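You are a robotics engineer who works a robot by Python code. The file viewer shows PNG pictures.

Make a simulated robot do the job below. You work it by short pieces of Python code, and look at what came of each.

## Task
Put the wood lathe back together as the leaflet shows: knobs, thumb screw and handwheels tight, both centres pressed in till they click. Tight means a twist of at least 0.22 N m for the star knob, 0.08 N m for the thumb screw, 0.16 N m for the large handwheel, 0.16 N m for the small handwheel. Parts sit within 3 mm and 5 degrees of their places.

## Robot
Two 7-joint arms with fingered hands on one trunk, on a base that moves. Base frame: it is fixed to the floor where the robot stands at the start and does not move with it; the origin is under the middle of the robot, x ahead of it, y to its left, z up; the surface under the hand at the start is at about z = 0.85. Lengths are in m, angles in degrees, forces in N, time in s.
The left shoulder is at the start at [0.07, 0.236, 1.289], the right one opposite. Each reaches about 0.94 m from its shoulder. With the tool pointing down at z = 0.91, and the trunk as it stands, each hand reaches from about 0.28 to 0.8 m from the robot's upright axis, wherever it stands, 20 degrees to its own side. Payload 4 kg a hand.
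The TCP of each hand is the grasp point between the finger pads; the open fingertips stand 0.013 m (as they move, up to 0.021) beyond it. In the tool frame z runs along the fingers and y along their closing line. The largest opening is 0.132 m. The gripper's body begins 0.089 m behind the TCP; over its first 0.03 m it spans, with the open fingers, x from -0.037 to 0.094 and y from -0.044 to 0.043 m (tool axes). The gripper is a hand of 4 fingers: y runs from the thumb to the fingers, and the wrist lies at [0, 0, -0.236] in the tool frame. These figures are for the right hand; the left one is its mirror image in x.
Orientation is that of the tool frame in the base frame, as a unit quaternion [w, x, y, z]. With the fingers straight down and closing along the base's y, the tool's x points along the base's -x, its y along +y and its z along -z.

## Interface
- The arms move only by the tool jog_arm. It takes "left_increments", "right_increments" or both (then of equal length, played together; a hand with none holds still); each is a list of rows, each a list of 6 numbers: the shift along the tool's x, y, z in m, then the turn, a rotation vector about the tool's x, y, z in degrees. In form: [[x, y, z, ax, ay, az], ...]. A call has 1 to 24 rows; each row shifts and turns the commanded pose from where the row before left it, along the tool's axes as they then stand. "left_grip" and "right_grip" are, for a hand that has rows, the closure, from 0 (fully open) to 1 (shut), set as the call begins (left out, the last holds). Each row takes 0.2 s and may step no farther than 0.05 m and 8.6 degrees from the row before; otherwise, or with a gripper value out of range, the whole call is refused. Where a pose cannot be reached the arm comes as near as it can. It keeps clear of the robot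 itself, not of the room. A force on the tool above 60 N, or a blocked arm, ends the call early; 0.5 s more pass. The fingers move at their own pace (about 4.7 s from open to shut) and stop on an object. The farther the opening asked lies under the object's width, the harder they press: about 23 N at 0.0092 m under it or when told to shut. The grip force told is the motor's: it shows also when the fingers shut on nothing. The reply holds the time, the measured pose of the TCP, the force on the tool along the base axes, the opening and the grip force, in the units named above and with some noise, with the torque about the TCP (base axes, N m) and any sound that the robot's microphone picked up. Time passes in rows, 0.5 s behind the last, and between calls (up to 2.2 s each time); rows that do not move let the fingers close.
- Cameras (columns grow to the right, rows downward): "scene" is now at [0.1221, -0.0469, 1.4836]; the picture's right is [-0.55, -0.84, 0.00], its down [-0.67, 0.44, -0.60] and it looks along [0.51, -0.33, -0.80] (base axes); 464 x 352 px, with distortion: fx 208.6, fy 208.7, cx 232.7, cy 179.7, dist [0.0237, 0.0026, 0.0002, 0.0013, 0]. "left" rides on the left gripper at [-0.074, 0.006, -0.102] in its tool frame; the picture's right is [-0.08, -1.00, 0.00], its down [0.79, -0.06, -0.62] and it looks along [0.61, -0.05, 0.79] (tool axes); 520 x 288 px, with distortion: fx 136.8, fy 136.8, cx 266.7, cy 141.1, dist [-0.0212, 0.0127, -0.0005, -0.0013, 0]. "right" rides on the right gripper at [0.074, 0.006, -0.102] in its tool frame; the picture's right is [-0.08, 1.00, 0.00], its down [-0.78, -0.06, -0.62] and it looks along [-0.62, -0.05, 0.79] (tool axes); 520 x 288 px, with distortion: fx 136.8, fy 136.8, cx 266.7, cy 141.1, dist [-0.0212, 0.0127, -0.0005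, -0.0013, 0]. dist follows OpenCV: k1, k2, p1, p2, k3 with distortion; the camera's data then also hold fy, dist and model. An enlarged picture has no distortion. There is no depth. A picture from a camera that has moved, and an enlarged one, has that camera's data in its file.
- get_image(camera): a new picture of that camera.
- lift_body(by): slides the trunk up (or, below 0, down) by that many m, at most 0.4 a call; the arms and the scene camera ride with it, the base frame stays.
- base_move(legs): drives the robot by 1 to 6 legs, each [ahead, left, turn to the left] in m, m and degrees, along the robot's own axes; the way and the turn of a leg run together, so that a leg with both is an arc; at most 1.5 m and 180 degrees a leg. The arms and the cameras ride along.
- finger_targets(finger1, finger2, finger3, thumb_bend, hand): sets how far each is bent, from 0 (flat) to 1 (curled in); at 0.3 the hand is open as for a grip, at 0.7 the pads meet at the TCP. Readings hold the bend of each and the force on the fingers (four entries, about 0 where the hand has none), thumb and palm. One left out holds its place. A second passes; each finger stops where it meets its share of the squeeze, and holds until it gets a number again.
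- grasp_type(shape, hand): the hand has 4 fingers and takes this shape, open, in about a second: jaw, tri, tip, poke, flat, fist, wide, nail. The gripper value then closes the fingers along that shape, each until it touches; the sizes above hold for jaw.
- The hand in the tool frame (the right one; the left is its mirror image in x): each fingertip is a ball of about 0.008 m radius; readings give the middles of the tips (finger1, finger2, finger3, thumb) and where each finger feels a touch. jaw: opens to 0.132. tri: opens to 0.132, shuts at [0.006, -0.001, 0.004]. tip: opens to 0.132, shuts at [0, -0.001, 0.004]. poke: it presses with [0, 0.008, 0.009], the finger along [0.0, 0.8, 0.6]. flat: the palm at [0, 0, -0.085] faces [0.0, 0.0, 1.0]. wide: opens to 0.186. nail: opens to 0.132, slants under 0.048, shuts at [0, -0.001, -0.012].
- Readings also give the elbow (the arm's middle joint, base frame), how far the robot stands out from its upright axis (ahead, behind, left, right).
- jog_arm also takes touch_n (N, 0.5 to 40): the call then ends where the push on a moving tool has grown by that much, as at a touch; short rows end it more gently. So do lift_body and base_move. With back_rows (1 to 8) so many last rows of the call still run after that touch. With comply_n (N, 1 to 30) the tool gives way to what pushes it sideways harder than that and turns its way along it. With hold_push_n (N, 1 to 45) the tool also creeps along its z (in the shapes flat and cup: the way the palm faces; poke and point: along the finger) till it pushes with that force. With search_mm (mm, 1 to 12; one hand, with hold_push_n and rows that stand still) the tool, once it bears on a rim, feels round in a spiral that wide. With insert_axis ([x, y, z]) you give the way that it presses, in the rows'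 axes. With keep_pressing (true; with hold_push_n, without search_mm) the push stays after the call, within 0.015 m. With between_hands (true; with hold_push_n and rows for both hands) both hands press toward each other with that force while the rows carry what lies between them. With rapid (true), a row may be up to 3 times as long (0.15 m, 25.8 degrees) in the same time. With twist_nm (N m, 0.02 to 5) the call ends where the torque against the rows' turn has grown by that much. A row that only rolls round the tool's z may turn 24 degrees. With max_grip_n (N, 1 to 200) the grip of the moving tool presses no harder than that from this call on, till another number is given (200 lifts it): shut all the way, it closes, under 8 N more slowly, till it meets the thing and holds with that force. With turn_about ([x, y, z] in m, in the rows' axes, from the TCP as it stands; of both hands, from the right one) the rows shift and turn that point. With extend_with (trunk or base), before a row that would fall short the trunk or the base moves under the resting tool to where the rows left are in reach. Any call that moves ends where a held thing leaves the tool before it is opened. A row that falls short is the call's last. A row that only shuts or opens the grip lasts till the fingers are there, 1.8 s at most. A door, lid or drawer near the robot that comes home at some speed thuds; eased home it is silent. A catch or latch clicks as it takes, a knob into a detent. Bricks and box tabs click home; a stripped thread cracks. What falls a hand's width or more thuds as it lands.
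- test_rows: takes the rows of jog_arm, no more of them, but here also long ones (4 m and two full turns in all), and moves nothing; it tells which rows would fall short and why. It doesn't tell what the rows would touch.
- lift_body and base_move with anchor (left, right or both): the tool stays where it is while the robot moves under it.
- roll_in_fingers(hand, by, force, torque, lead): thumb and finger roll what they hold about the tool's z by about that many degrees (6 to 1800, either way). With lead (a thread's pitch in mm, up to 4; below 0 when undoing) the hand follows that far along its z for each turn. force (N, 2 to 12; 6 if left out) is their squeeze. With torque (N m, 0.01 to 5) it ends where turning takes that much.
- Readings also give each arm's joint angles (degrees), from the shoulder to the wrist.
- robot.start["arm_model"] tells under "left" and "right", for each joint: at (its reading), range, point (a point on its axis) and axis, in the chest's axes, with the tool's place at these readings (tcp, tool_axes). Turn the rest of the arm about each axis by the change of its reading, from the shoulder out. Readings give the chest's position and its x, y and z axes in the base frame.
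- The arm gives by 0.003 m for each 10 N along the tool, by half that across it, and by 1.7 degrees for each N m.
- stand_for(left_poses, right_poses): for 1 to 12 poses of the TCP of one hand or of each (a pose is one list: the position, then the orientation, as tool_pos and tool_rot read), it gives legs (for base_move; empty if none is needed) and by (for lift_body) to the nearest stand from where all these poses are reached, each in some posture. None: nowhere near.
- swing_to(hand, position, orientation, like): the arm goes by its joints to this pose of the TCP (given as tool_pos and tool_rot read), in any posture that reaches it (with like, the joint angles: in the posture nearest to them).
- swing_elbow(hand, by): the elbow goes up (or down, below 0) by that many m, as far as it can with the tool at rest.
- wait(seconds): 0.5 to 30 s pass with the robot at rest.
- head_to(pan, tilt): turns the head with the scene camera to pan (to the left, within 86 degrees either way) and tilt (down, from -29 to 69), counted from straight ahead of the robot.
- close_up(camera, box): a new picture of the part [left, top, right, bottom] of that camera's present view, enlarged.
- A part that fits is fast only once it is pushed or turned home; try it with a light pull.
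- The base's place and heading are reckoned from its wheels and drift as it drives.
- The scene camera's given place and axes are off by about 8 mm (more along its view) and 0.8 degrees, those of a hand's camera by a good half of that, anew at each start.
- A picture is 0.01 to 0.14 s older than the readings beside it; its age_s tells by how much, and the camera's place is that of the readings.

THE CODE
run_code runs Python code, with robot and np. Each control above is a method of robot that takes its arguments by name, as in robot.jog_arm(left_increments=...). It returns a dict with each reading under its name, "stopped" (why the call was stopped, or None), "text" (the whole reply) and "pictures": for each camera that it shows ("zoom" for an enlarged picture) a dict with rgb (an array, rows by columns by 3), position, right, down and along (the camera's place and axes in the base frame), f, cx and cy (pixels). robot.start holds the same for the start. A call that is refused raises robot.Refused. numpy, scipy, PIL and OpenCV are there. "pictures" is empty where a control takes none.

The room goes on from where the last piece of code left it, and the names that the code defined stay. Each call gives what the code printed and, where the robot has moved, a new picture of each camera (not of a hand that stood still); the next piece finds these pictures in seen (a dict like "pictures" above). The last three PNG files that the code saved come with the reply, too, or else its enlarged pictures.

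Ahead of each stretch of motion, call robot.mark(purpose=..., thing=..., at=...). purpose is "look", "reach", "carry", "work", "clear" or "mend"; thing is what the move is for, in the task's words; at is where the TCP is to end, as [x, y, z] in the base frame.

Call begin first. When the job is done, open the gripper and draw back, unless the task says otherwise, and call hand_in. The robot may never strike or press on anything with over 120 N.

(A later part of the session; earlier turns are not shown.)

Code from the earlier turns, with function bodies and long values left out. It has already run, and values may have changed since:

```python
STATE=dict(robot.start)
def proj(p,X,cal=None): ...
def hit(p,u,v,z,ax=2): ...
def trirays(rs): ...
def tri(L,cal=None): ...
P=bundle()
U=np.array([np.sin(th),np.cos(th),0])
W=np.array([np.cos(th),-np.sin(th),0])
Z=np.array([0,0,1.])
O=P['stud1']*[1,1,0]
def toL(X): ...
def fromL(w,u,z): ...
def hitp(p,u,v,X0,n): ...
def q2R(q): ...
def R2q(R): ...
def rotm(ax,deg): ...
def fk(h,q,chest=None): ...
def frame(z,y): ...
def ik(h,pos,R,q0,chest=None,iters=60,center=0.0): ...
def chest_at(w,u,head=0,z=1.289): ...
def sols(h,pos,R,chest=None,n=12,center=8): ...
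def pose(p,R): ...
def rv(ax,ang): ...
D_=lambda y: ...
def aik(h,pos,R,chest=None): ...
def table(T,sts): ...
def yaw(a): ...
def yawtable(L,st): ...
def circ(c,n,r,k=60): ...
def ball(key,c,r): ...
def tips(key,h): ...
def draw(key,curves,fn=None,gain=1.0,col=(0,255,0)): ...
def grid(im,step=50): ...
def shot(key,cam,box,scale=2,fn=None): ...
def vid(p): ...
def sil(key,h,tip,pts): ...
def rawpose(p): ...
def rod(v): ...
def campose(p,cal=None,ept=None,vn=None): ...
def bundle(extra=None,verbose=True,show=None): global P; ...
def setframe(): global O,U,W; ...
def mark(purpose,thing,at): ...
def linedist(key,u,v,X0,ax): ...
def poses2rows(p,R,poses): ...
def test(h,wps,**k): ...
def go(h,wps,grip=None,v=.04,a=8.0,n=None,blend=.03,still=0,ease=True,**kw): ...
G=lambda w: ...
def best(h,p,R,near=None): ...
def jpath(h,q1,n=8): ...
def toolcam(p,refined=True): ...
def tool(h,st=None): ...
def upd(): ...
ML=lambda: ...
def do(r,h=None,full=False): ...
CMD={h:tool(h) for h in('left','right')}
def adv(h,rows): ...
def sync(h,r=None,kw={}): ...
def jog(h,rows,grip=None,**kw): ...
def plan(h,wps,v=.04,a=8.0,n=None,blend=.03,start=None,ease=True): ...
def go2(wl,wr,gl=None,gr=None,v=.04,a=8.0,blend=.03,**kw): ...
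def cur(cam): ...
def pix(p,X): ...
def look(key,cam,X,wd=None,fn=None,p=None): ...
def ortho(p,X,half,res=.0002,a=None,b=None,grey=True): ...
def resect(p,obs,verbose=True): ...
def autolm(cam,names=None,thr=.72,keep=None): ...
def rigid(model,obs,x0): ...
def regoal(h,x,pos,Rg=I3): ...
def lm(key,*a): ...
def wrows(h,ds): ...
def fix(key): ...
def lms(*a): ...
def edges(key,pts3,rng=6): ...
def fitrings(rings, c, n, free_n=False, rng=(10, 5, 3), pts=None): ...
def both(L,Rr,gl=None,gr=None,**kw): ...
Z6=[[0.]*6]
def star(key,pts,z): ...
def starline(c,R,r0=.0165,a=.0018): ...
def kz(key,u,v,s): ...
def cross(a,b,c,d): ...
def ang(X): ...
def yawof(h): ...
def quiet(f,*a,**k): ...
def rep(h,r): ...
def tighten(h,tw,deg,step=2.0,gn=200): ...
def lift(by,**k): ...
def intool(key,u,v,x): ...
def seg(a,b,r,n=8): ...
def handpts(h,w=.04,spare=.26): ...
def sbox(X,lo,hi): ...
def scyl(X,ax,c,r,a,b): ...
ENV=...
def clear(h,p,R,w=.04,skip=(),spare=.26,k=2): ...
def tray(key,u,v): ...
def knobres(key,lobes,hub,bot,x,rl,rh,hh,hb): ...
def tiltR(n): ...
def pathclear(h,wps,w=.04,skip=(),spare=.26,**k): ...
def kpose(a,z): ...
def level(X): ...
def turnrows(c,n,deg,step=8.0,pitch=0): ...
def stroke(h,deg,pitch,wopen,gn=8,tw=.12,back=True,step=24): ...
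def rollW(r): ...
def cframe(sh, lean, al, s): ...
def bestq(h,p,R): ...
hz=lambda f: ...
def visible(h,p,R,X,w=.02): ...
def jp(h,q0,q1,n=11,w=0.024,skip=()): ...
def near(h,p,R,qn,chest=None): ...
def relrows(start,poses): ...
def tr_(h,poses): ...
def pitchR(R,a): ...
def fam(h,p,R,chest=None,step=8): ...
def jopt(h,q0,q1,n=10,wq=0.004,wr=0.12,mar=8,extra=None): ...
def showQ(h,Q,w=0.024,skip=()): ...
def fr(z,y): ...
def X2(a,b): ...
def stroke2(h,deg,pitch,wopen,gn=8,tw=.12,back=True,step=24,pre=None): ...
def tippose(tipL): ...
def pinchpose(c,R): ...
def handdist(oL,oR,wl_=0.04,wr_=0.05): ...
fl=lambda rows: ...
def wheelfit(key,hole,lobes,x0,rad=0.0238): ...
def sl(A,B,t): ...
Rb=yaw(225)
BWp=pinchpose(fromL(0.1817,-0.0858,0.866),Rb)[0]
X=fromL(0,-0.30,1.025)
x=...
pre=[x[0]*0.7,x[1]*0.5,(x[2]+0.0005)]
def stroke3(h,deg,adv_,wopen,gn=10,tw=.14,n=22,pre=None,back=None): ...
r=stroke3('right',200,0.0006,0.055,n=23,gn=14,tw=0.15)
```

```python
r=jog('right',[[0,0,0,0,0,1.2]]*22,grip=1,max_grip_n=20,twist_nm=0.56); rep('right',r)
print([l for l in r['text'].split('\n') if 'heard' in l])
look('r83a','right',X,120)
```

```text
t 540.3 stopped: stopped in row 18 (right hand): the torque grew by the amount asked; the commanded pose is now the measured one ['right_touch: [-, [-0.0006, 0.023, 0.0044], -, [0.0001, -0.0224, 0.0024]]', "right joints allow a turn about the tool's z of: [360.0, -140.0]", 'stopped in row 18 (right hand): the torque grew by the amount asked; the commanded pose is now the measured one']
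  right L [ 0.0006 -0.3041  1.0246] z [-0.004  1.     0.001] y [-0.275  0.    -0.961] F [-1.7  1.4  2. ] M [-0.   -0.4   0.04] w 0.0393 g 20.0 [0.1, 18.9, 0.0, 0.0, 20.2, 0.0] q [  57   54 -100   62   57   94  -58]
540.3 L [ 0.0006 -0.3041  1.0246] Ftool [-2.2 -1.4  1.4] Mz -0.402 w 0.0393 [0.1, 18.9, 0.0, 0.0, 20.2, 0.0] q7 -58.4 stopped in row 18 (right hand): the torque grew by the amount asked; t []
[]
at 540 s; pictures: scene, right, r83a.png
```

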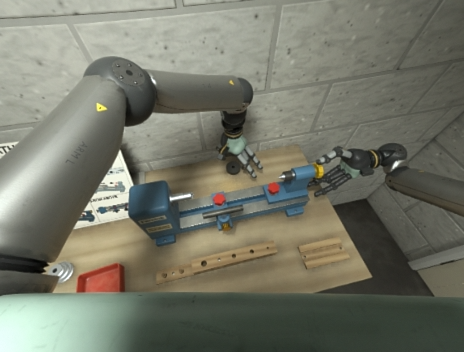

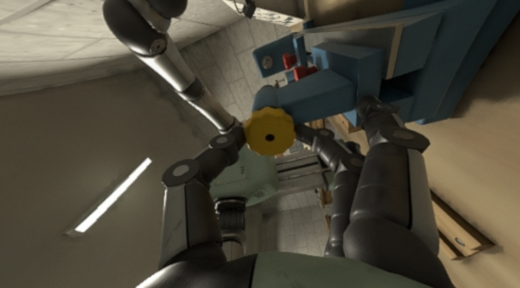

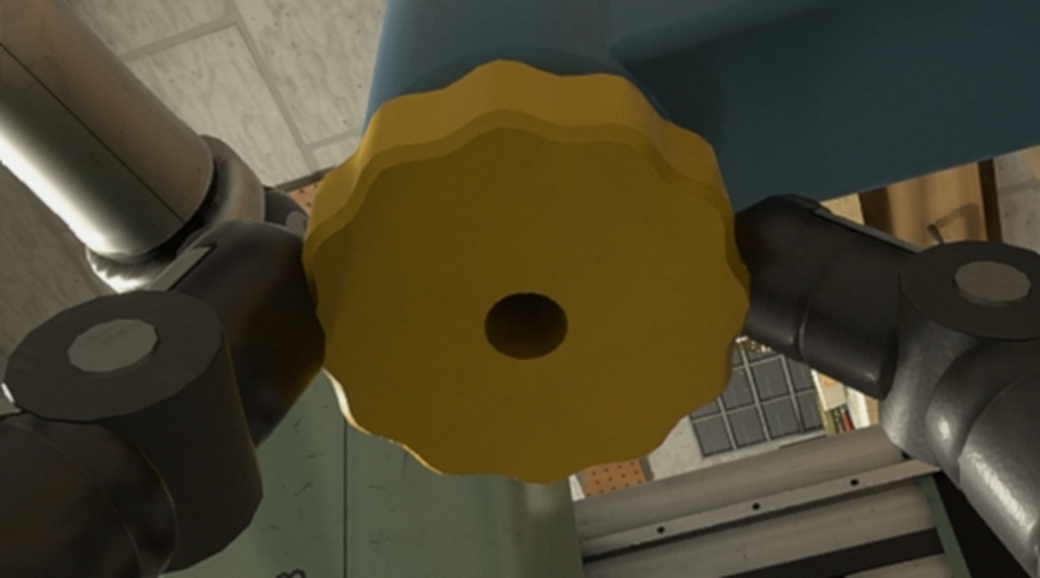

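```python
look('l84a','left',P['bigw'],120); look('s84a','scene',P['bigw'],30)
for uv in [(677,300),(850,298),(763,229),(764,367)]: print(np.linalg.norm(hit('s68a',*uv,0.872)-hit('s68a',763,296.5,0.872)).round(4))
print(proj('l84a',P['bigw']),proj('s84a',P['bigw']))
```

```text
0.0287
0.029
0.0287
0.0288
[528.0627 293.9047] [463.5339 375.6641]
at 540 s; pictures: l84a.png, s84a.png
```

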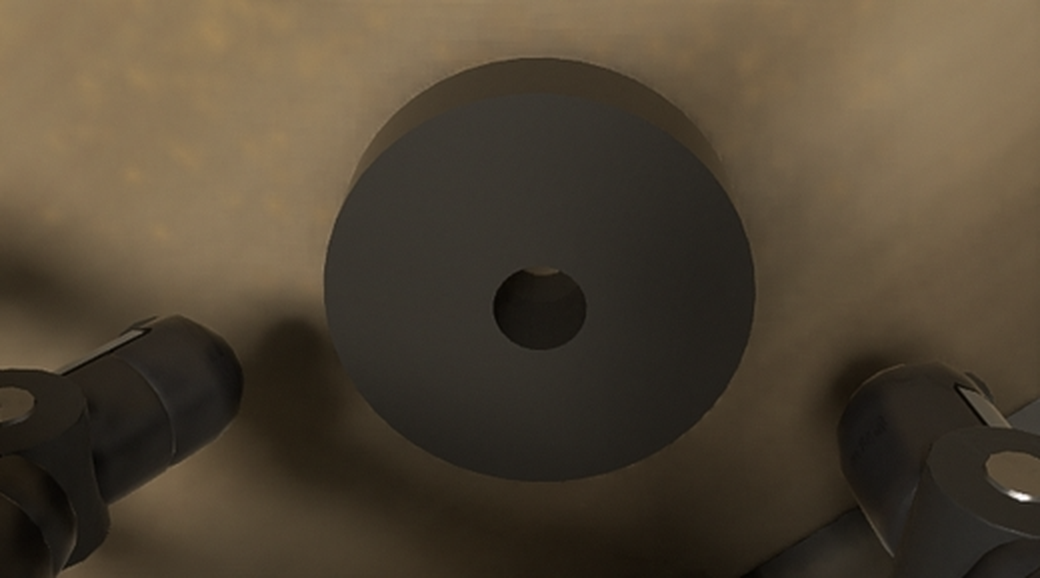

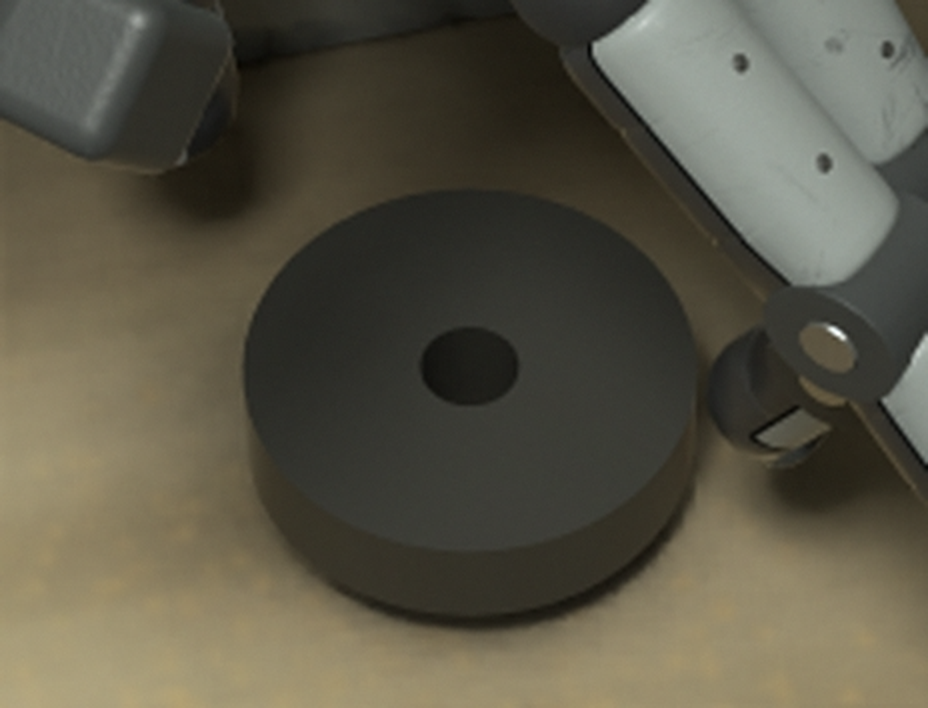

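```python
c1,n=fitrings([('l84a',0,0.0288),('l84a',0,0.0062)],hit('l84a',540,309,0.872),Z)
pt,Rt=toolcam('l84a'); print(toL(pt),'top in tool',Rt.T@(c1-pt))
draw('l84a',[circ(c1,Z,0.0288),circ(c1-0.014*Z,Z,0.0288),circ(c1-0.022*Z,Z,0.0062)]+tips('l84a','left'),gain=2)
ENV['smallw']=lambda X:scyl(X,1,(0,1.025),.024,-.305,-.283)
def RO(a): return frame(-U,-W)@rotm([0,0,1],a)
print((ML()@RO(90))[:,1].round(2),(ML()@RO(0))[:,0].round(2))
for a in [-180,-90,0,90]:
    q,m,e=aik('left',fromL(0,0.265,1.025),RO(a)); print(a,int(m[0]),q[0].round())
print([clear('left',fromL(0,0.258,1.025),RO(a),0.066,k=1) for a in range(0,360,30)])
```

```text
centre [ 0.1834 -0.0852  0.8745] n [0.0001 0.0001 1.    ] med res 0.035 178
[ 0.1848 -0.0863  0.9017] top in tool [-0.0016  0.0003  0.0272]
[-0.  0. -1.] [0. 0. 1.]
-180 32 [-34.  64.  15. 100. -52.  64. 108.]
-90 41 [ 42.  90. -99. 103.  30.  67.  62.]
0 41 [ 42.  90. -99. 103.  30.  67. -28.]
90 41 [  42.   90.  -99.  103.   30.   67. -118.]
[[(13, 'head')], [(13, 'head')], [(13, 'head')], [(13, 'head')], [(13, 'head')], [(13, 'head')], [(13, 'head')], [(13, 'head')], [(13, 'head')], [(13, 'head')], [(13, 'head')], [(13, 'head')]]
at 540 s; pictures: l84a.png
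```

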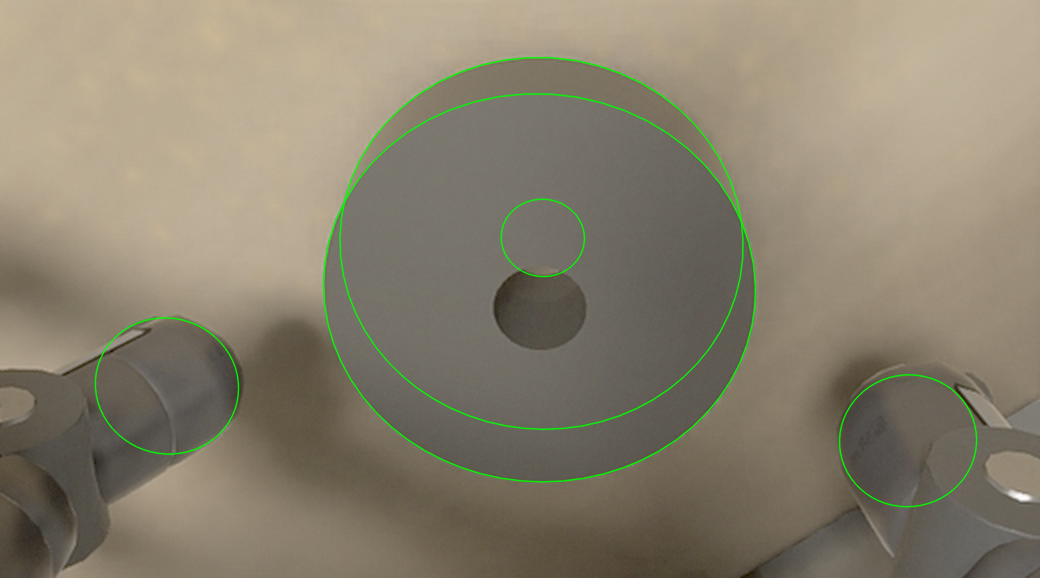

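```python
mark('reach','large handwheel',BWp)
CMD['left']=(pt,Rb)
LL=plan('left',[(pt+Rt@[-0.0008,0.001,0.012],Rb),(pt+Rt@[-0.0008,0.001,0]-0.030*Z,Rb)],n=6,blend=0.01)[0]
pr,Rr_=CMD['right']
RR=Z6*4+plan('right',[(pr-0.04*U,Rr_),(pr-0.06*U-0.06*W+0.03*Z,Rr_)],n=6)[0]
t=robot.test_rows(right_increments=fl(RR))['text']; print(t[:100])
if t.startswith('every'):
    r=both(LL,RR,gl=G(0.066),gr=G(0.075))
    look('l85a','left',P['bigw'],130); look('s85a','scene',P['bigw'],36); look('r85a','right',fromL(0,-0.29,1.025),88)
```

```text
every row is in reach
right fingertips at the last pose, as now bent (base frame): [[0.445, -0.669, 
t 542.7 stopped: None ["left joints allow a turn about the tool's z of: [220.0, -170.0]", "right joints allow a turn about the tool's z of: [360.0, -140.0]"]
  left L [ 0.1835 -0.0864  0.872 ] z [-0.001  0.006 -1.   ] y [-0.704 -0.711 -0.003] F [ 0.2  0.3 -0.2] M [ 0.   -0.01 -0.01] w 0.0653 g 0.0 [0.1, 0.1, 0.0, 0.1, 0.0, 0.0] q [  90   -6 -126   52  -60   21   32]
  right L [-0.0598 -0.3624  1.0573] z [-0.002  1.     0.001] y [-0.287  0.    -0.958] F [ 0.7 -0.3 -0.6] M [-0.02 -0.01  0.02] w 0.075 g 0.1 [0.0, 0.1, 0.1, 0.0, 0.1, 0.0] q [ 51  66 -89  69  52 101 -59]
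at 543 s; pictures: scene, right, left, l85a.png, s85a.png, r85a.png
```

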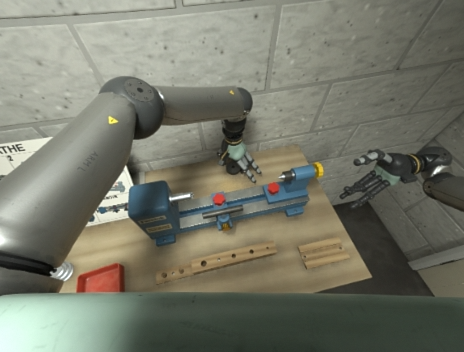

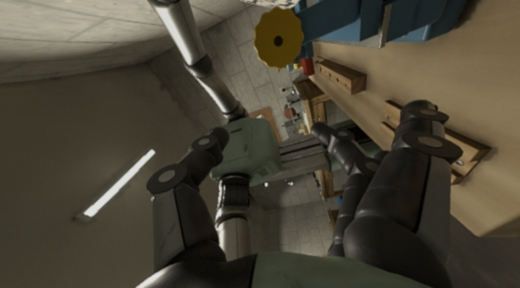

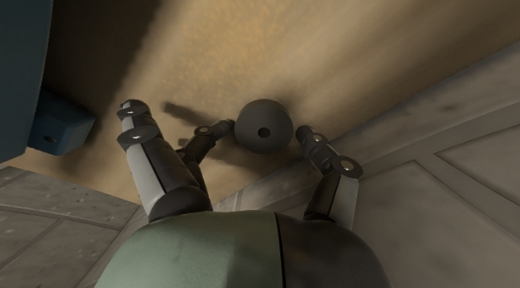

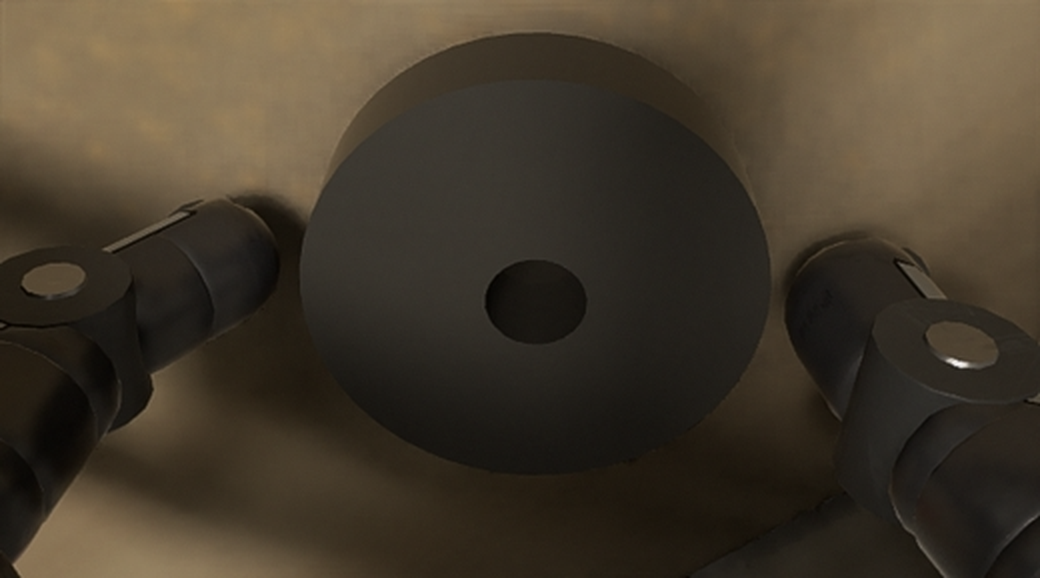

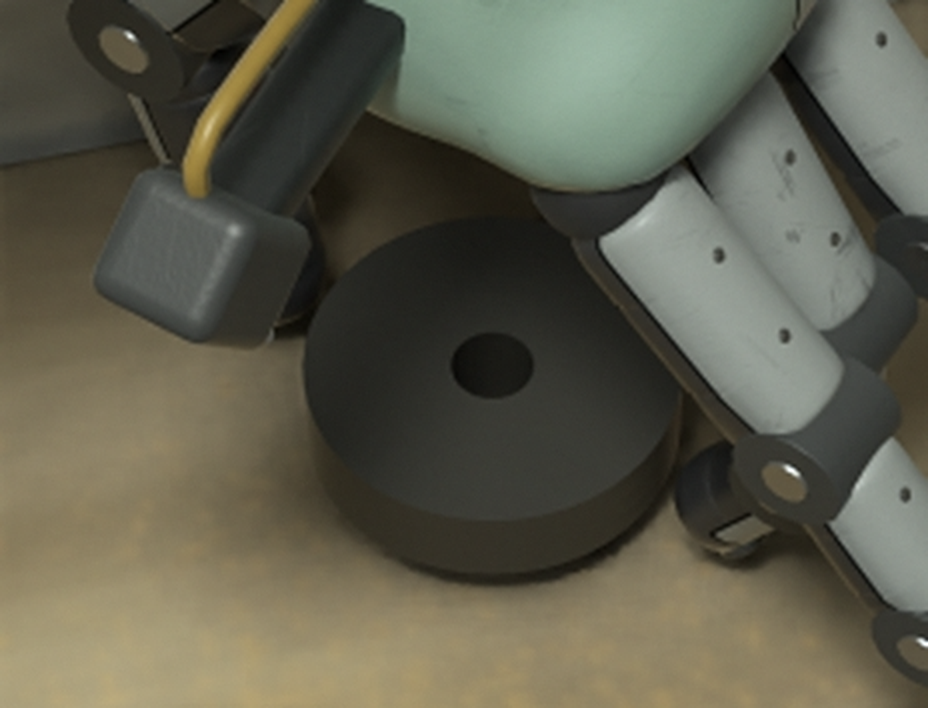

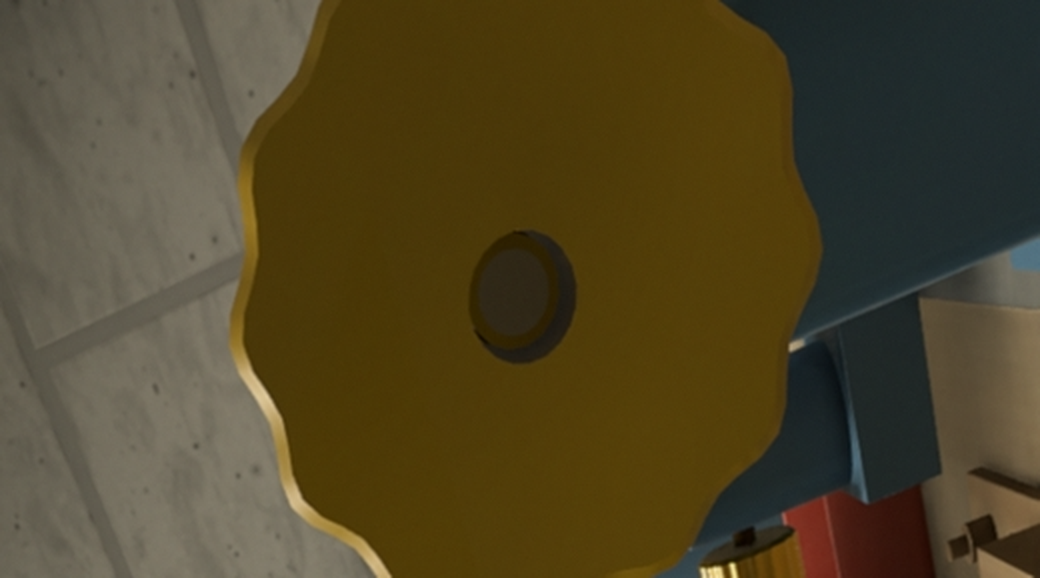

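```python
pt,Rt=toolcam('l85a')
for rr in (0.0288,0.0292):
    c1,n=fitrings([('l85a',0,rr),('l85a',0,rr*0.2153)],hit('l85a',536,302,0.873),Z); print(Rt.T@(c1-pt))
OS=fromL(0.0,0.251,1.025); P['ostud']=OS
R_o=RO(-150); PRo=fromL(0,0.251+0.0205+0.03,1.025)
wl=[(pt+0.10*Z-0.01*W,Rb),(fromL(0.08,0.12,1.16),sl(Rb,RO(-90),0.55)),(fromL(0.0,0.31,1.14),RO(-100)),(PRo,R_o)]
pathclear('left',wl,0.058,skip=('table',)); LL,oL=plan('left',wl); print(len(LL))
print([round(min(float(f(toL(p+R@np.array([0,0,0.008]))[None])[0]) for f in ENV.values())*1000) for p,R in oL])
print(tr_('left',wl+[(PRo-0.04*U,R_o),(PRo-0.04*U,RO(0)),(PRo-0.04*U,RO(140))]))
for p,R in oL[::3]:
    q,m,e=aik('left',p,R); print(toL(p).round(2),toL(p-0.236*R[:,2]).round(2),int(m[0]),q[0].round())
```

```text
centre [ 0.1828 -0.0842  0.8739] n [ 0.0001 -0.0001  1.    ] med res 0.032 183
[-0.0021 -0.0011 -0.0019]
centre [ 0.1836 -0.0849  0.8724] n [ 0.0001 -0.0001  1.    ] med res 0.033 183
[-0.001  -0.0011 -0.0004]
least clearance (30, 'wall') row 1 of 24
24
[33, 71, 90, 101, 113, 126, 130, 110, 92, 88, 90, 87, 83, 81, 79, 86, 95, 90, 79, 70, 66, 59, 56, 56]
every row is in reach
[ 0.18 -0.09  0.89] [ 0.18 -0.09  1.13] 18 [  90.   -5. -121.   51.  -65.   19.   28.]
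[ 0.16 -0.06  0.99] [ 0.17 -0.04  1.23] 25 [ 106.    8. -122.   76.  -59.   25.   42.]
[0.13 0.02 1.07] [0.16 0.12 1.28] 32 [ 111.   39. -114.  101.  -52.   26.   47.]
[0.09 0.1  1.14] [0.13 0.26 1.31] 30 [104.  67. -99. 113. -53.  35.  47.]
[0.05 0.19 1.15] [0.09 0.4  1.25] 28 [  6.  81.  -1. 116. -55.  47.  44.]
[0.01 0.28 1.14] [0.03 0.51 1.17] 32 [ -9. 111. -48. 111.  51.  64.  89.]
[0.   0.31 1.1 ] [0.   0.54 1.1 ] 37 [ 20. 100. -76. 106.  46.  71. 104.]
[-0.    0.3   1.05] [-0.    0.54  1.05] 43 [ 27.  94. -85. 101.  40.  72. 120.]
at 543 s; pictures: scene
```

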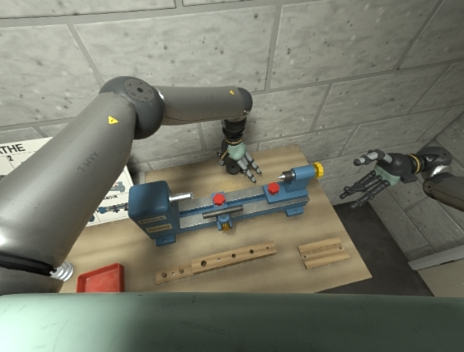

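```python
r=jog('left',[[-0.0012,-0.0003,0.0006,0,0,0]]+Z6*4,grip=1,max_grip_n=15); rep('left',r)
look('l86a','left',P['bigw'],130)
if 0.05<STATE['left_width']<0.06:
    mark('carry','large handwheel',fromL(0,0.264,1.025))
    r=go('left',[(CMD['left'][0]+0.025*Z,Rb)],n=4); rep('left',r)
    look('l86b','left',CMD['left'][0],130)
    pt,Rt=toolcam('l86b'); c1,n=fitrings([('l86b',0,0.029),('l86b',0,0.00625)],pt+Rt@[0,-0.001,-0.0015],Z,free_n=True); print(Rt.T@(c1-pt),Rt.T@n)
```

```text
t 544.2 stopped: None ['left_mean force: [0.25, 0.12, -0.14]', 'left_touch: [-, [0.0015, 0.0273, 0.0052], -, [-0.0012, -0.0282, 0.0027]]', 'right_mean force: [-0.09, -0.21, 0.18]', "left joints allow a turn about the tool's z of: [220.0, -170.0]"]
  left L [ 0.1825 -0.0856  0.8705] z [-0.     0.006 -1.   ] y [-0.704 -0.71  -0.004] F [-0.2 -0.2  0.3] M [-0.02  0.01  0.01] w 0.051 g 15.4 [0.0, 13.9, 0.0, 0.1, 13.8, 0.1] q [  90   -5 -126   52  -60   21   32]
544.2 L [ 0.1825 -0.0856  0.8705] Ftool [ 0.   0.3 -0.3] Mz -0.01 w 0.051 [0.0, 13.9, 0.0, 0.1, 13.8, 0.1] q7 31.9  []
t 545.4 stopped: None ['left_touch: [-, [0.0012, 0.0278, 0.0045], -, [-0.0009, -0.0275, 0.0031]]', "left joints allow a turn about the tool's z of: [220.0, -160.0]"]
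  left L [ 0.1831 -0.0843  0.8949] z [-0.001  0.006 -1.   ] y [-0.704 -0.71  -0.004] F [ 0.3  0.1 -0.7] M [-0.03  0.01  0.01] w 0.051 g 15.0 [0.0, 13.7, 0.0, 0.1, 13.8, 0.1] q [  93   -4 -124   56  -62   20   32]
545.4 L [ 0.1831 -0.0843  0.8949] Ftool [ 0.1 -0.3  0.7] Mz -0.01 w 0.051 [0.0, 13.7, 0.0, 0.1, 13.8, 0.1] q7 32.5  []
centre [ 0.1835 -0.0833  0.8978] n [-0.0011 -0.0038  1.    ] med res 0.032 180
[-0.0004 -0.0011 -0.003 ] [-0.0031 -0.0006 -1.    ]
at 545 s; pictures: scene, left, l86a.png, l86b.png
```

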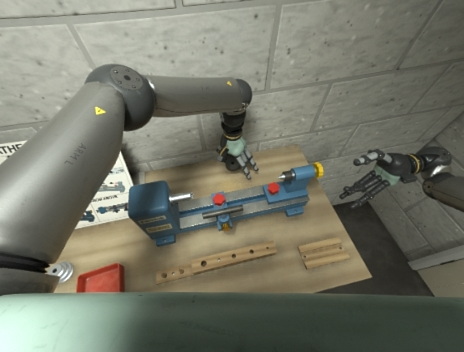

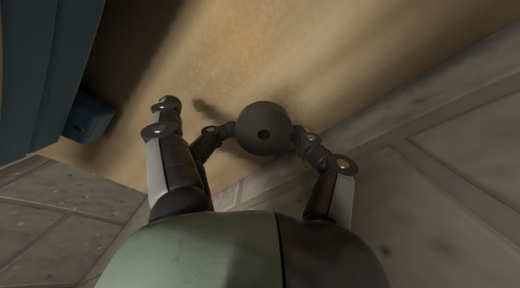

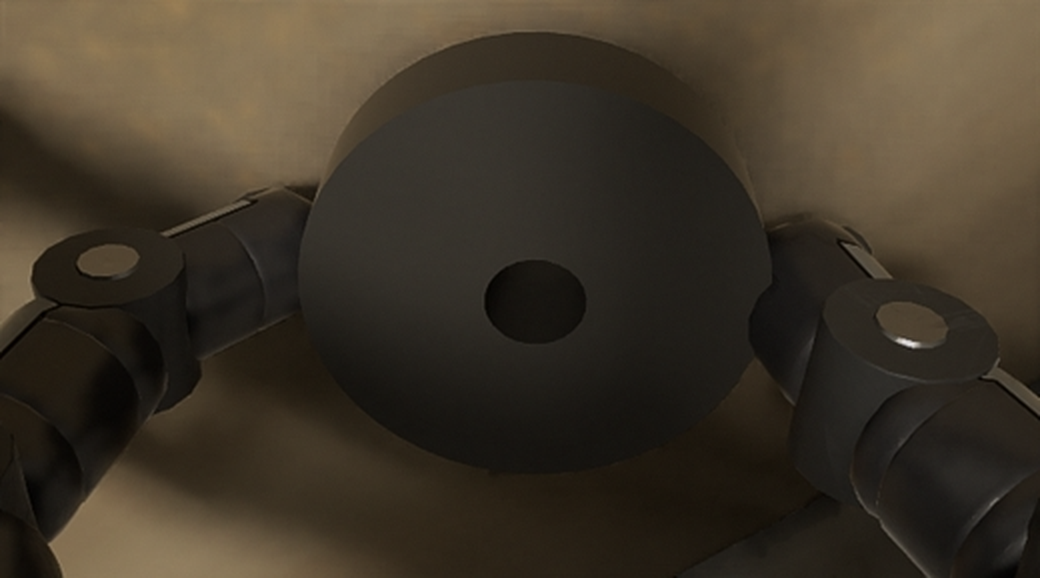

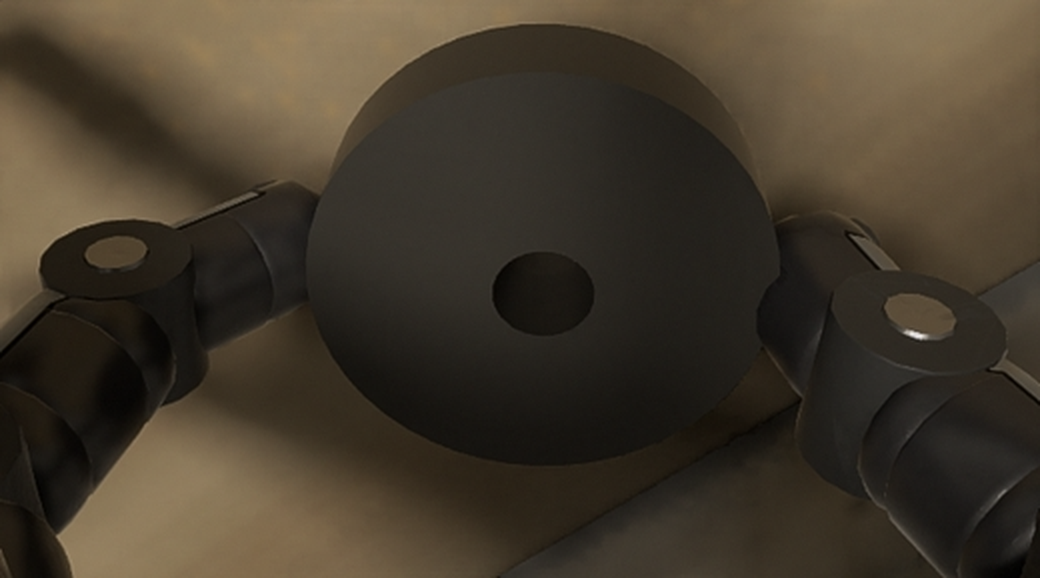

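```python
R_o=RO(-110); PRo=fromL(0,0.251+0.019+0.024,1.026)
pl=CMD['left'][0]
wl=[(pl+0.075*Z-0.01*W,Rb),(fromL(0.08,0.12,1.16),sl(Rb,RO(-90),0.6)),(fromL(0.0,0.32,1.13),RO(-95)),(PRo,R_o)]
pathclear('left',wl,0.058); LL,oL=plan('left',wl); print(len(LL))
wp=np.array([[0.029*np.cos(a),0.029*np.sin(a),0.011] for a in np.radians(np.arange(0,360,30))]+[[0,0,0.019]])
print([round(min(float(f((p+wp@R.T-O)@ML().T).min()) for f in ENV.values())*1000) for p,R in oL])
t=tr_('left',wl+[(PRo-0.04*U,R_o),(PRo-0.04*U,RO(0)),(PRo-0.04*U,RO(150))]); print(t)
if t.startswith('every'):
    r=jog('left',LL+Z6); rep('left',r)
    X=fromL(0,0.27,1.025)
    look('s87a','scene',X,44); look('l87a','left',X,140)
    print(proj('s87a',OS),proj('l87a',OS))
```

```text
least clearance (30, 'head') row 13 of 19
19
[46, 60, 69, 81, 94, 106, 93, 69, 59, 63, 61, 54, 48, 48, 66, 74, 60, 42, 37]
left hand would fall short: row 7 (row 7: joint 7 at its end (1 is at the shoulder); short by 0.001 m and 8.0 degrees; another posture of the arm reaches the last pose; with extend_with the robot looks for a place from which the rows are in reach)
at 545 s; pictures: scene
```

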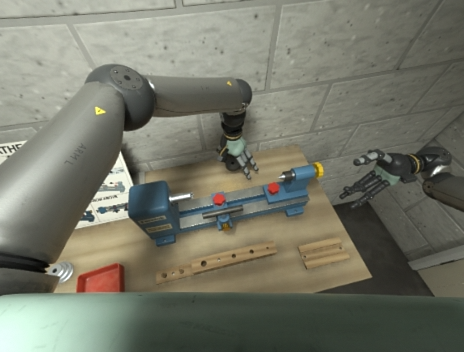

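```python
t=robot.test_rows(left_increments=fl(LL))['text']; print(t[:80])
if t.startswith('every'):
    r=jog('left',LL+Z6); rep('left',r)
    X=fromL(0,0.27,1.025)
    look('s87a','scene',X,44); look('l87a','left',X,140); shot('l87','left',[0,0,520,288])
    print(proj('s87a',OS),proj('l87a',OS),[(k,proj('l87',P[k]).round(1)) for k in ['footL','lblTL','l2TL','l2BL','rs1']])
```

```text
every row is in reach
left fingertips at the last pose, as now bent (base frame)
t 550.4 stopped: None ['left_touch: [-, [0.0015, 0.0271, 0.0052], -, [-0.0014, -0.028, 0.0038]]', "left joints allow a turn about the tool's z of: [250.0, -90.0]"]
  left L [-0.0034  0.293   1.0263] z [ 0.004 -1.    -0.007] y [ 0.339 -0.006  0.941] F [-0.2  0.2 -0.4] M [-0.03 -0.01  0.01] w 0.051 g 15.2 [0.1, 13.6, 0.0, 0.0, 14.1, 0.0] q [  90   95 -144  102   22   71   78]
550.4 L [-0.0034  0.293   1.0263] Ftool [-0.1 -0.5 -0.2] Mz 0.013 w 0.051 [0.1, 13.6, 0.0, 0.0, 14.1, 0.0] q7 77.6  []
[627.371  330.8456] [522.7992 235.1323] [('footL', array([709. , 215.4])), ('lblTL', array([537.8, 137.9])), ('l2TL', array([605.1, 171.4])), ('l2BL', array([645.9, 192.5])), ('rs1', array([699.2,  73.1]))]
at 550 s; pictures: scene, left, s87a.png, l87a.png, l87.png
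```

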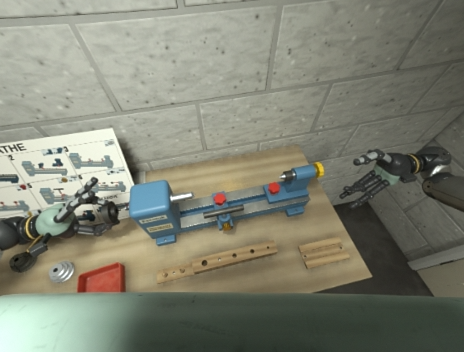

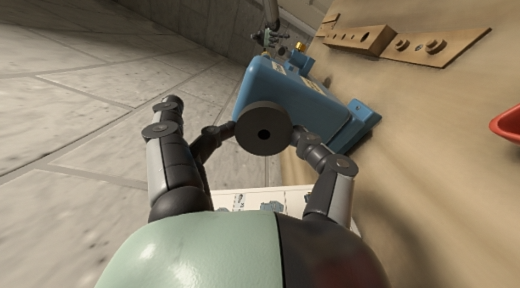

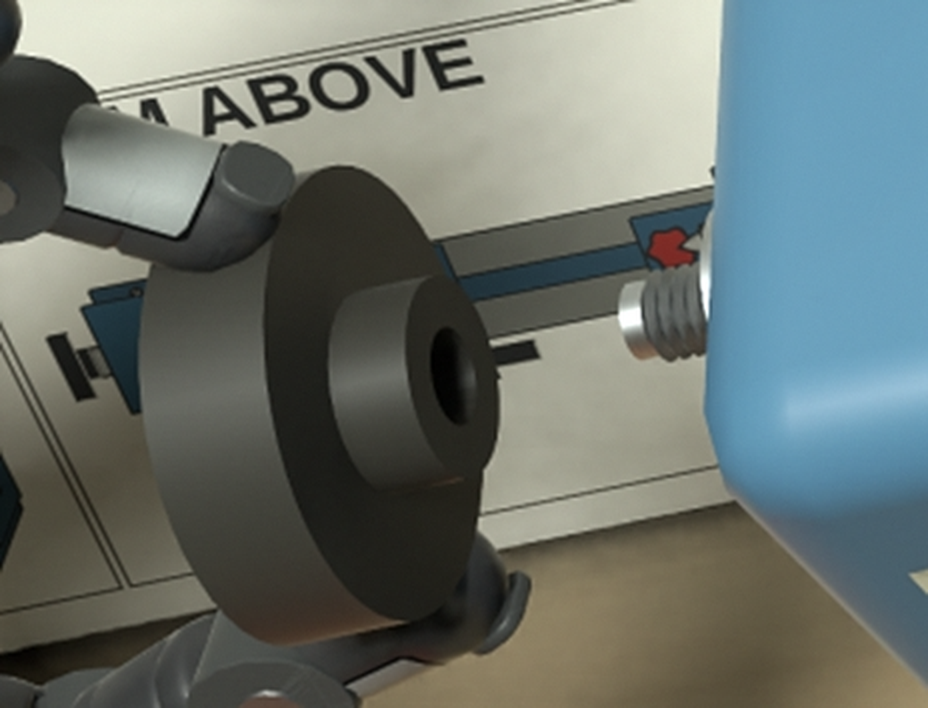

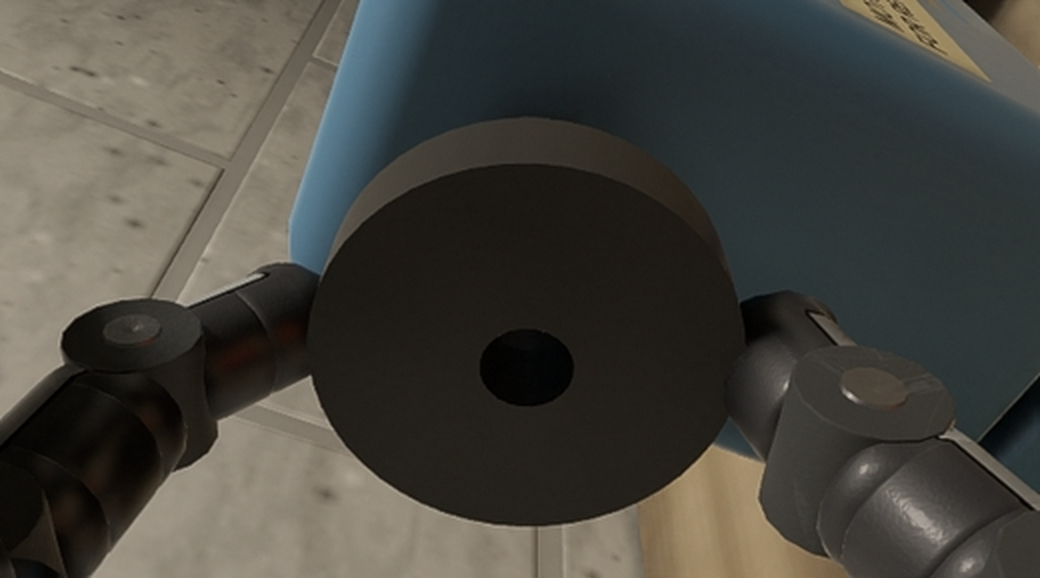

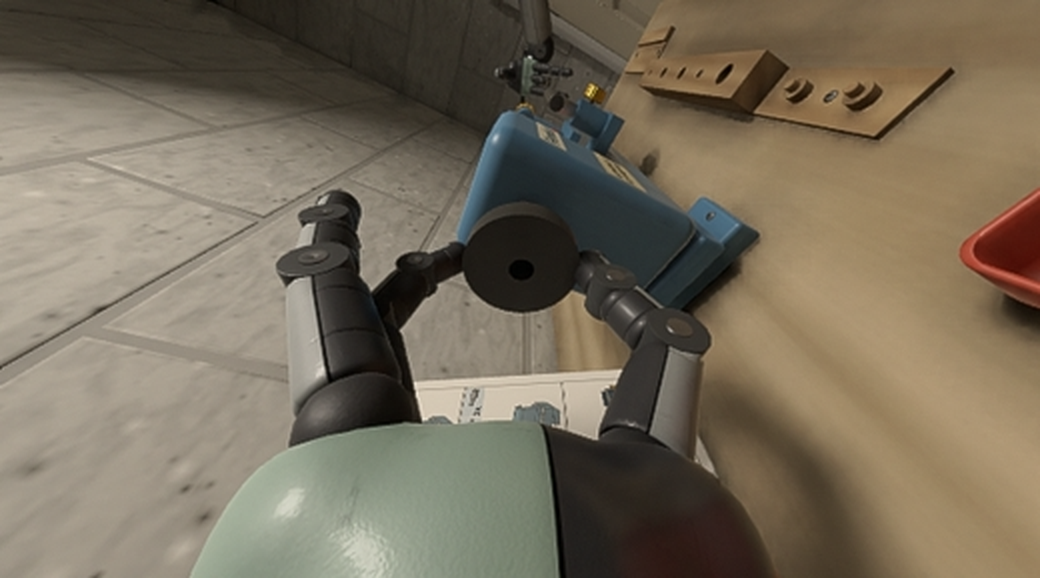

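```python
look('l87b','left',P['footL'],88); look('l87c','left',fromL(-0.048,0.19,1.005),88); look('l87d','left',P['rs0'],88)
print(proj('l87b',P['footL']),[(k,proj('l87c',P[k]).round()) for k in ['lblTL','lblBL','l2TL','l2BL','lblTR']],[(k,proj('l87d',P[k]).round()) for k in ['rs0','peg1','peg2']])
```

```text
[522.2523 294.7414] [('lblTL', array([320., 221.])), ('lblBL', array([479., 300.])), ('l2TL', array([712., 417.])), ('l2BL', array([950., 540.])), ('lblTR', array([314., 141.]))] [('rs0', array([541., 291.])), ('peg1', array([660., 246.])), ('peg2', array([309., 225.]))]
at 550 s; pictures: l87b.png, l87c.png, l87d.png
```

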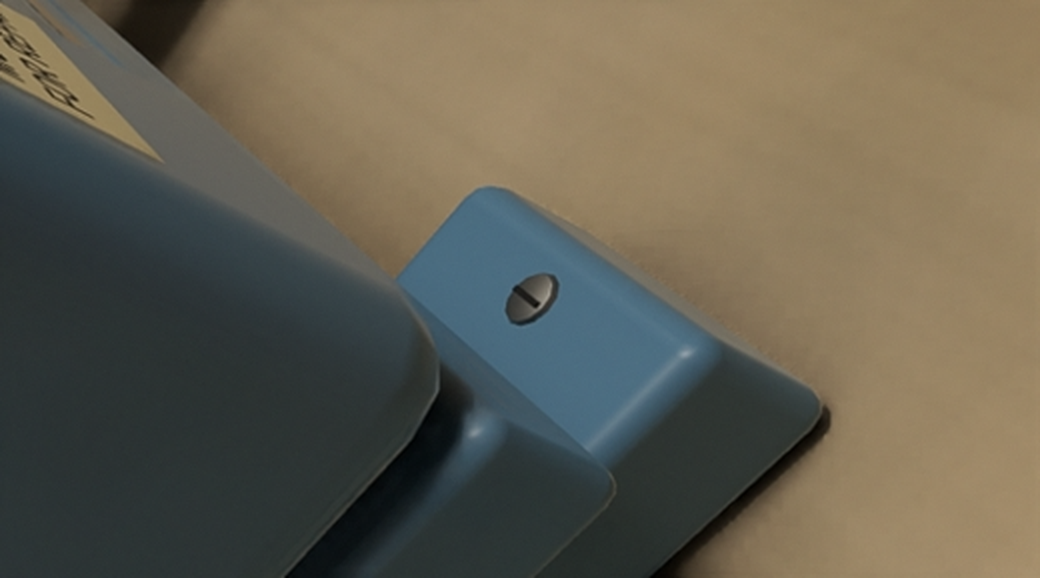

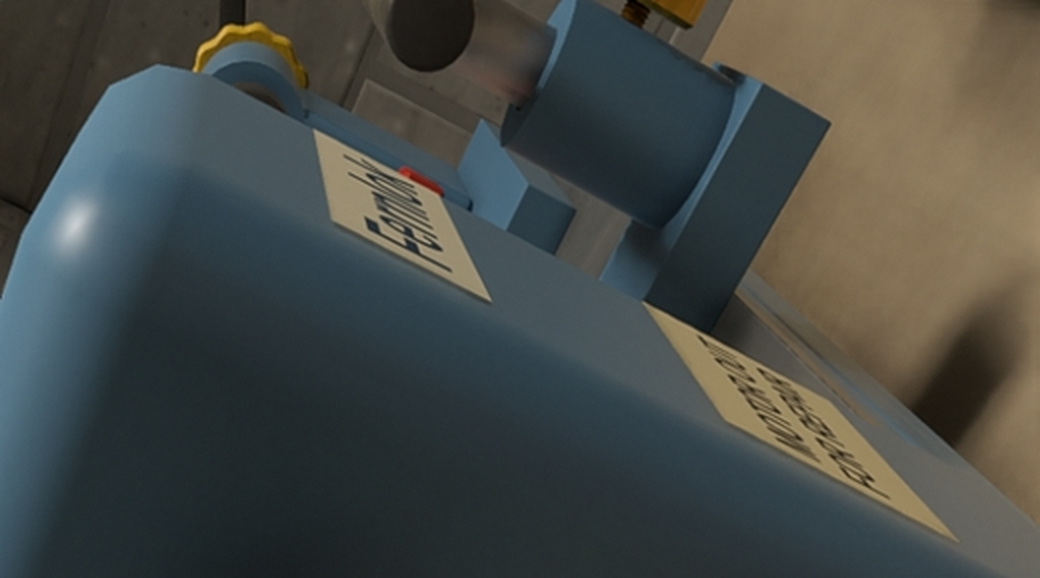

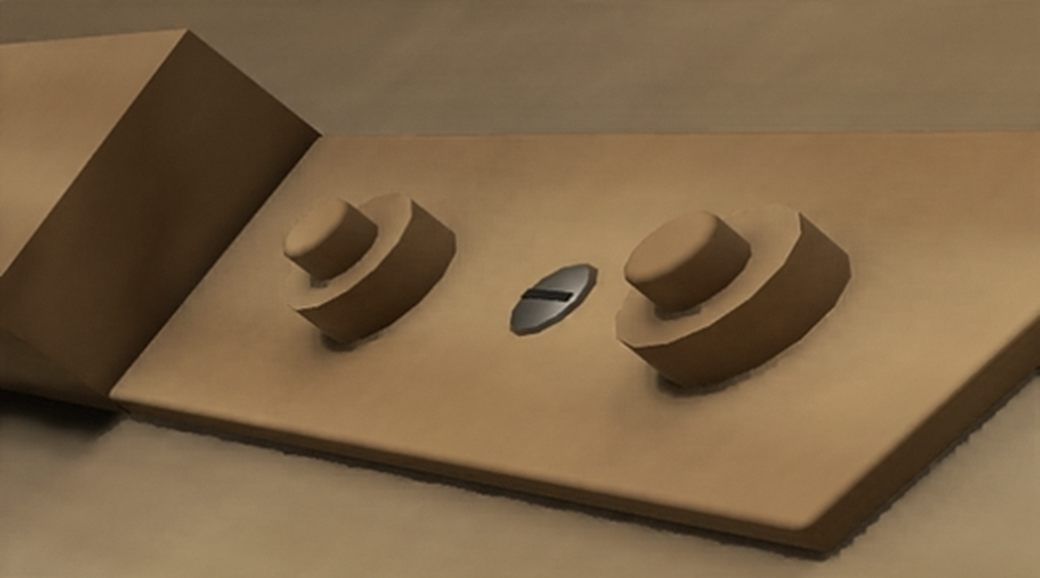

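```python
lms('footL','l87b',527,297,'lblTL','l87c',333,220,'lblBL','l87c',492,302,'l2TL','l87c',724,418,'l2BL','l87c',958,541,'bFL','l87c',764,84,'rs0','l87d',547,295,'peg1','l87d',669,246,'peg2','l87d',314,226)
lm('s87a','ostud',634,321)
pt,Rt=toolcam('l87a')
c1,n=fitrings([('l87a',0,0.029),('l87a',0,0.00625)],pt+Rt@[-0.0004,-0.0011,-0.003],Rt[:,2],free_n=True); print('tcp',toL(pt),Rt.T@(c1-pt),Rt.T@n)
hub=c1+0.022*n; print('hub',toL(hub))
hb=X2(('s87a',453,376),('l87a',*proj('l87a',hub)))
print(toL(hit('s87a',453,376,hub[2])))
cu=[circ(OS,U,0.005),circ(OS-0.004*U,U,0.006),circ(OS-0.008*U,U,0.006),circ(hb,n,0.0062),circ(hb,n,0.013),circ(hb-0.008*n,n,0.029),circ(hb-0.022*n,n,0.029)]
draw('s87a',cu)
```

```text
left resect [-1.4  0.1 -0.3] [ 0.01  0.03 -0.02] res [0.3 0.3 0.3 0.2 0.1 0.  0.2 0.3 0.3]
scene resect [-0.1  0.2 -0.1] [-0.08 -0.05 -0.03] res [0.]
centre [-0.0037  0.2962  1.0267] n [ 0.0055 -1.     -0.0039] med res 0.032 179
tcp [-0.003   0.2934  1.0276] [-0.0003 -0.0011 -0.0028] [0.0006 0.004  1.    ]
hub [-0.0036  0.2742  1.0266]
[-0.0029  0.2725  1.026 ] gap [-0.48 -0.18 -0.37]
[-0.0036  0.2721  1.0266]
at 550 s; pictures: s87a.png
```

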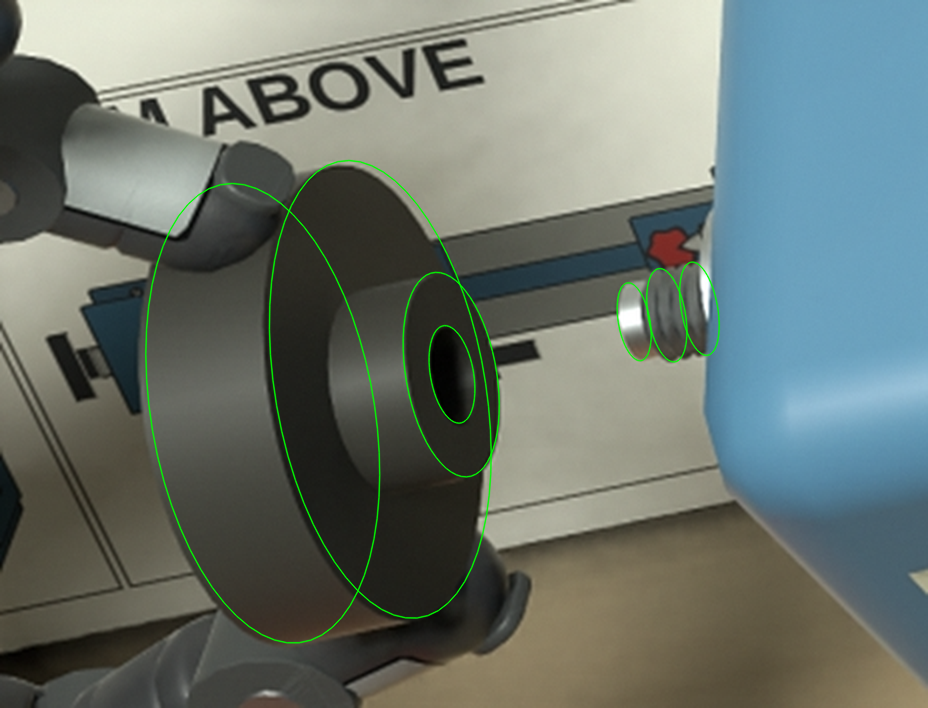

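```python
fix('l87a'); CMD['left']=(CMD['left'][0],R_o)
ds=[-0.004*U+0.0018*W-0.0008*Z]*2+[-0.005*U,-0.004*U]+[-0.002*U]*9
r=jog('left',wrows('left',ds),touch_n=2.5); rep('left',r)
X=fromL(0,0.26,1.025)
look('s88a','scene',X,44); look('l88c','left',fromL(-0.048,0.19,1.005),88)
print(proj('s88a',OS))
```

```text
left fixed at [-0.003   0.2934  1.0276]
t 553.3 stopped: stopped in row 12 (left hand): the force on the tool changed by as much as was asked; the commanded pose now lies on the row's line, as far along as the tool got ['left_touch: [-, [-0.0005, 0.0286, 0.0046], -, [-0.001, -0.0278, 0.0032]]', "left joints allow a turn about the tool's z of: [250.0, -90.0]", "stopped in row 12 (left hand): the force on the tool changed by as much as was asked; the commanded pose now lies on the row's line, as far along as the tool got"]
  left L [0.0001 0.2625 1.0254] z [ 0.006 -1.    -0.007] y [ 0.337 -0.004  0.941] F [ 0.9 -0.7 -1.2] M [-0.02 -0.   -0.01] w 0.051 g 15.3 [0.0, 13.9, 0.1, 0.0, 14.2, 0.0] q [  90   92 -145  104   25   66   78]
553.3 L [0.0001 0.2625 1.0254] Ftool [ 1.2 -0.8  0.7] Mz 0.002 w 0.051 [0.0, 13.9, 0.1, 0.0, 14.2, 0.0] q7 78.0 stopped in row 12 (left hand): the force on the tool changed by as muc []
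[545.6638 343.583 ]
at 553 s; pictures: scene, left, s88a.png, l88c.png
```

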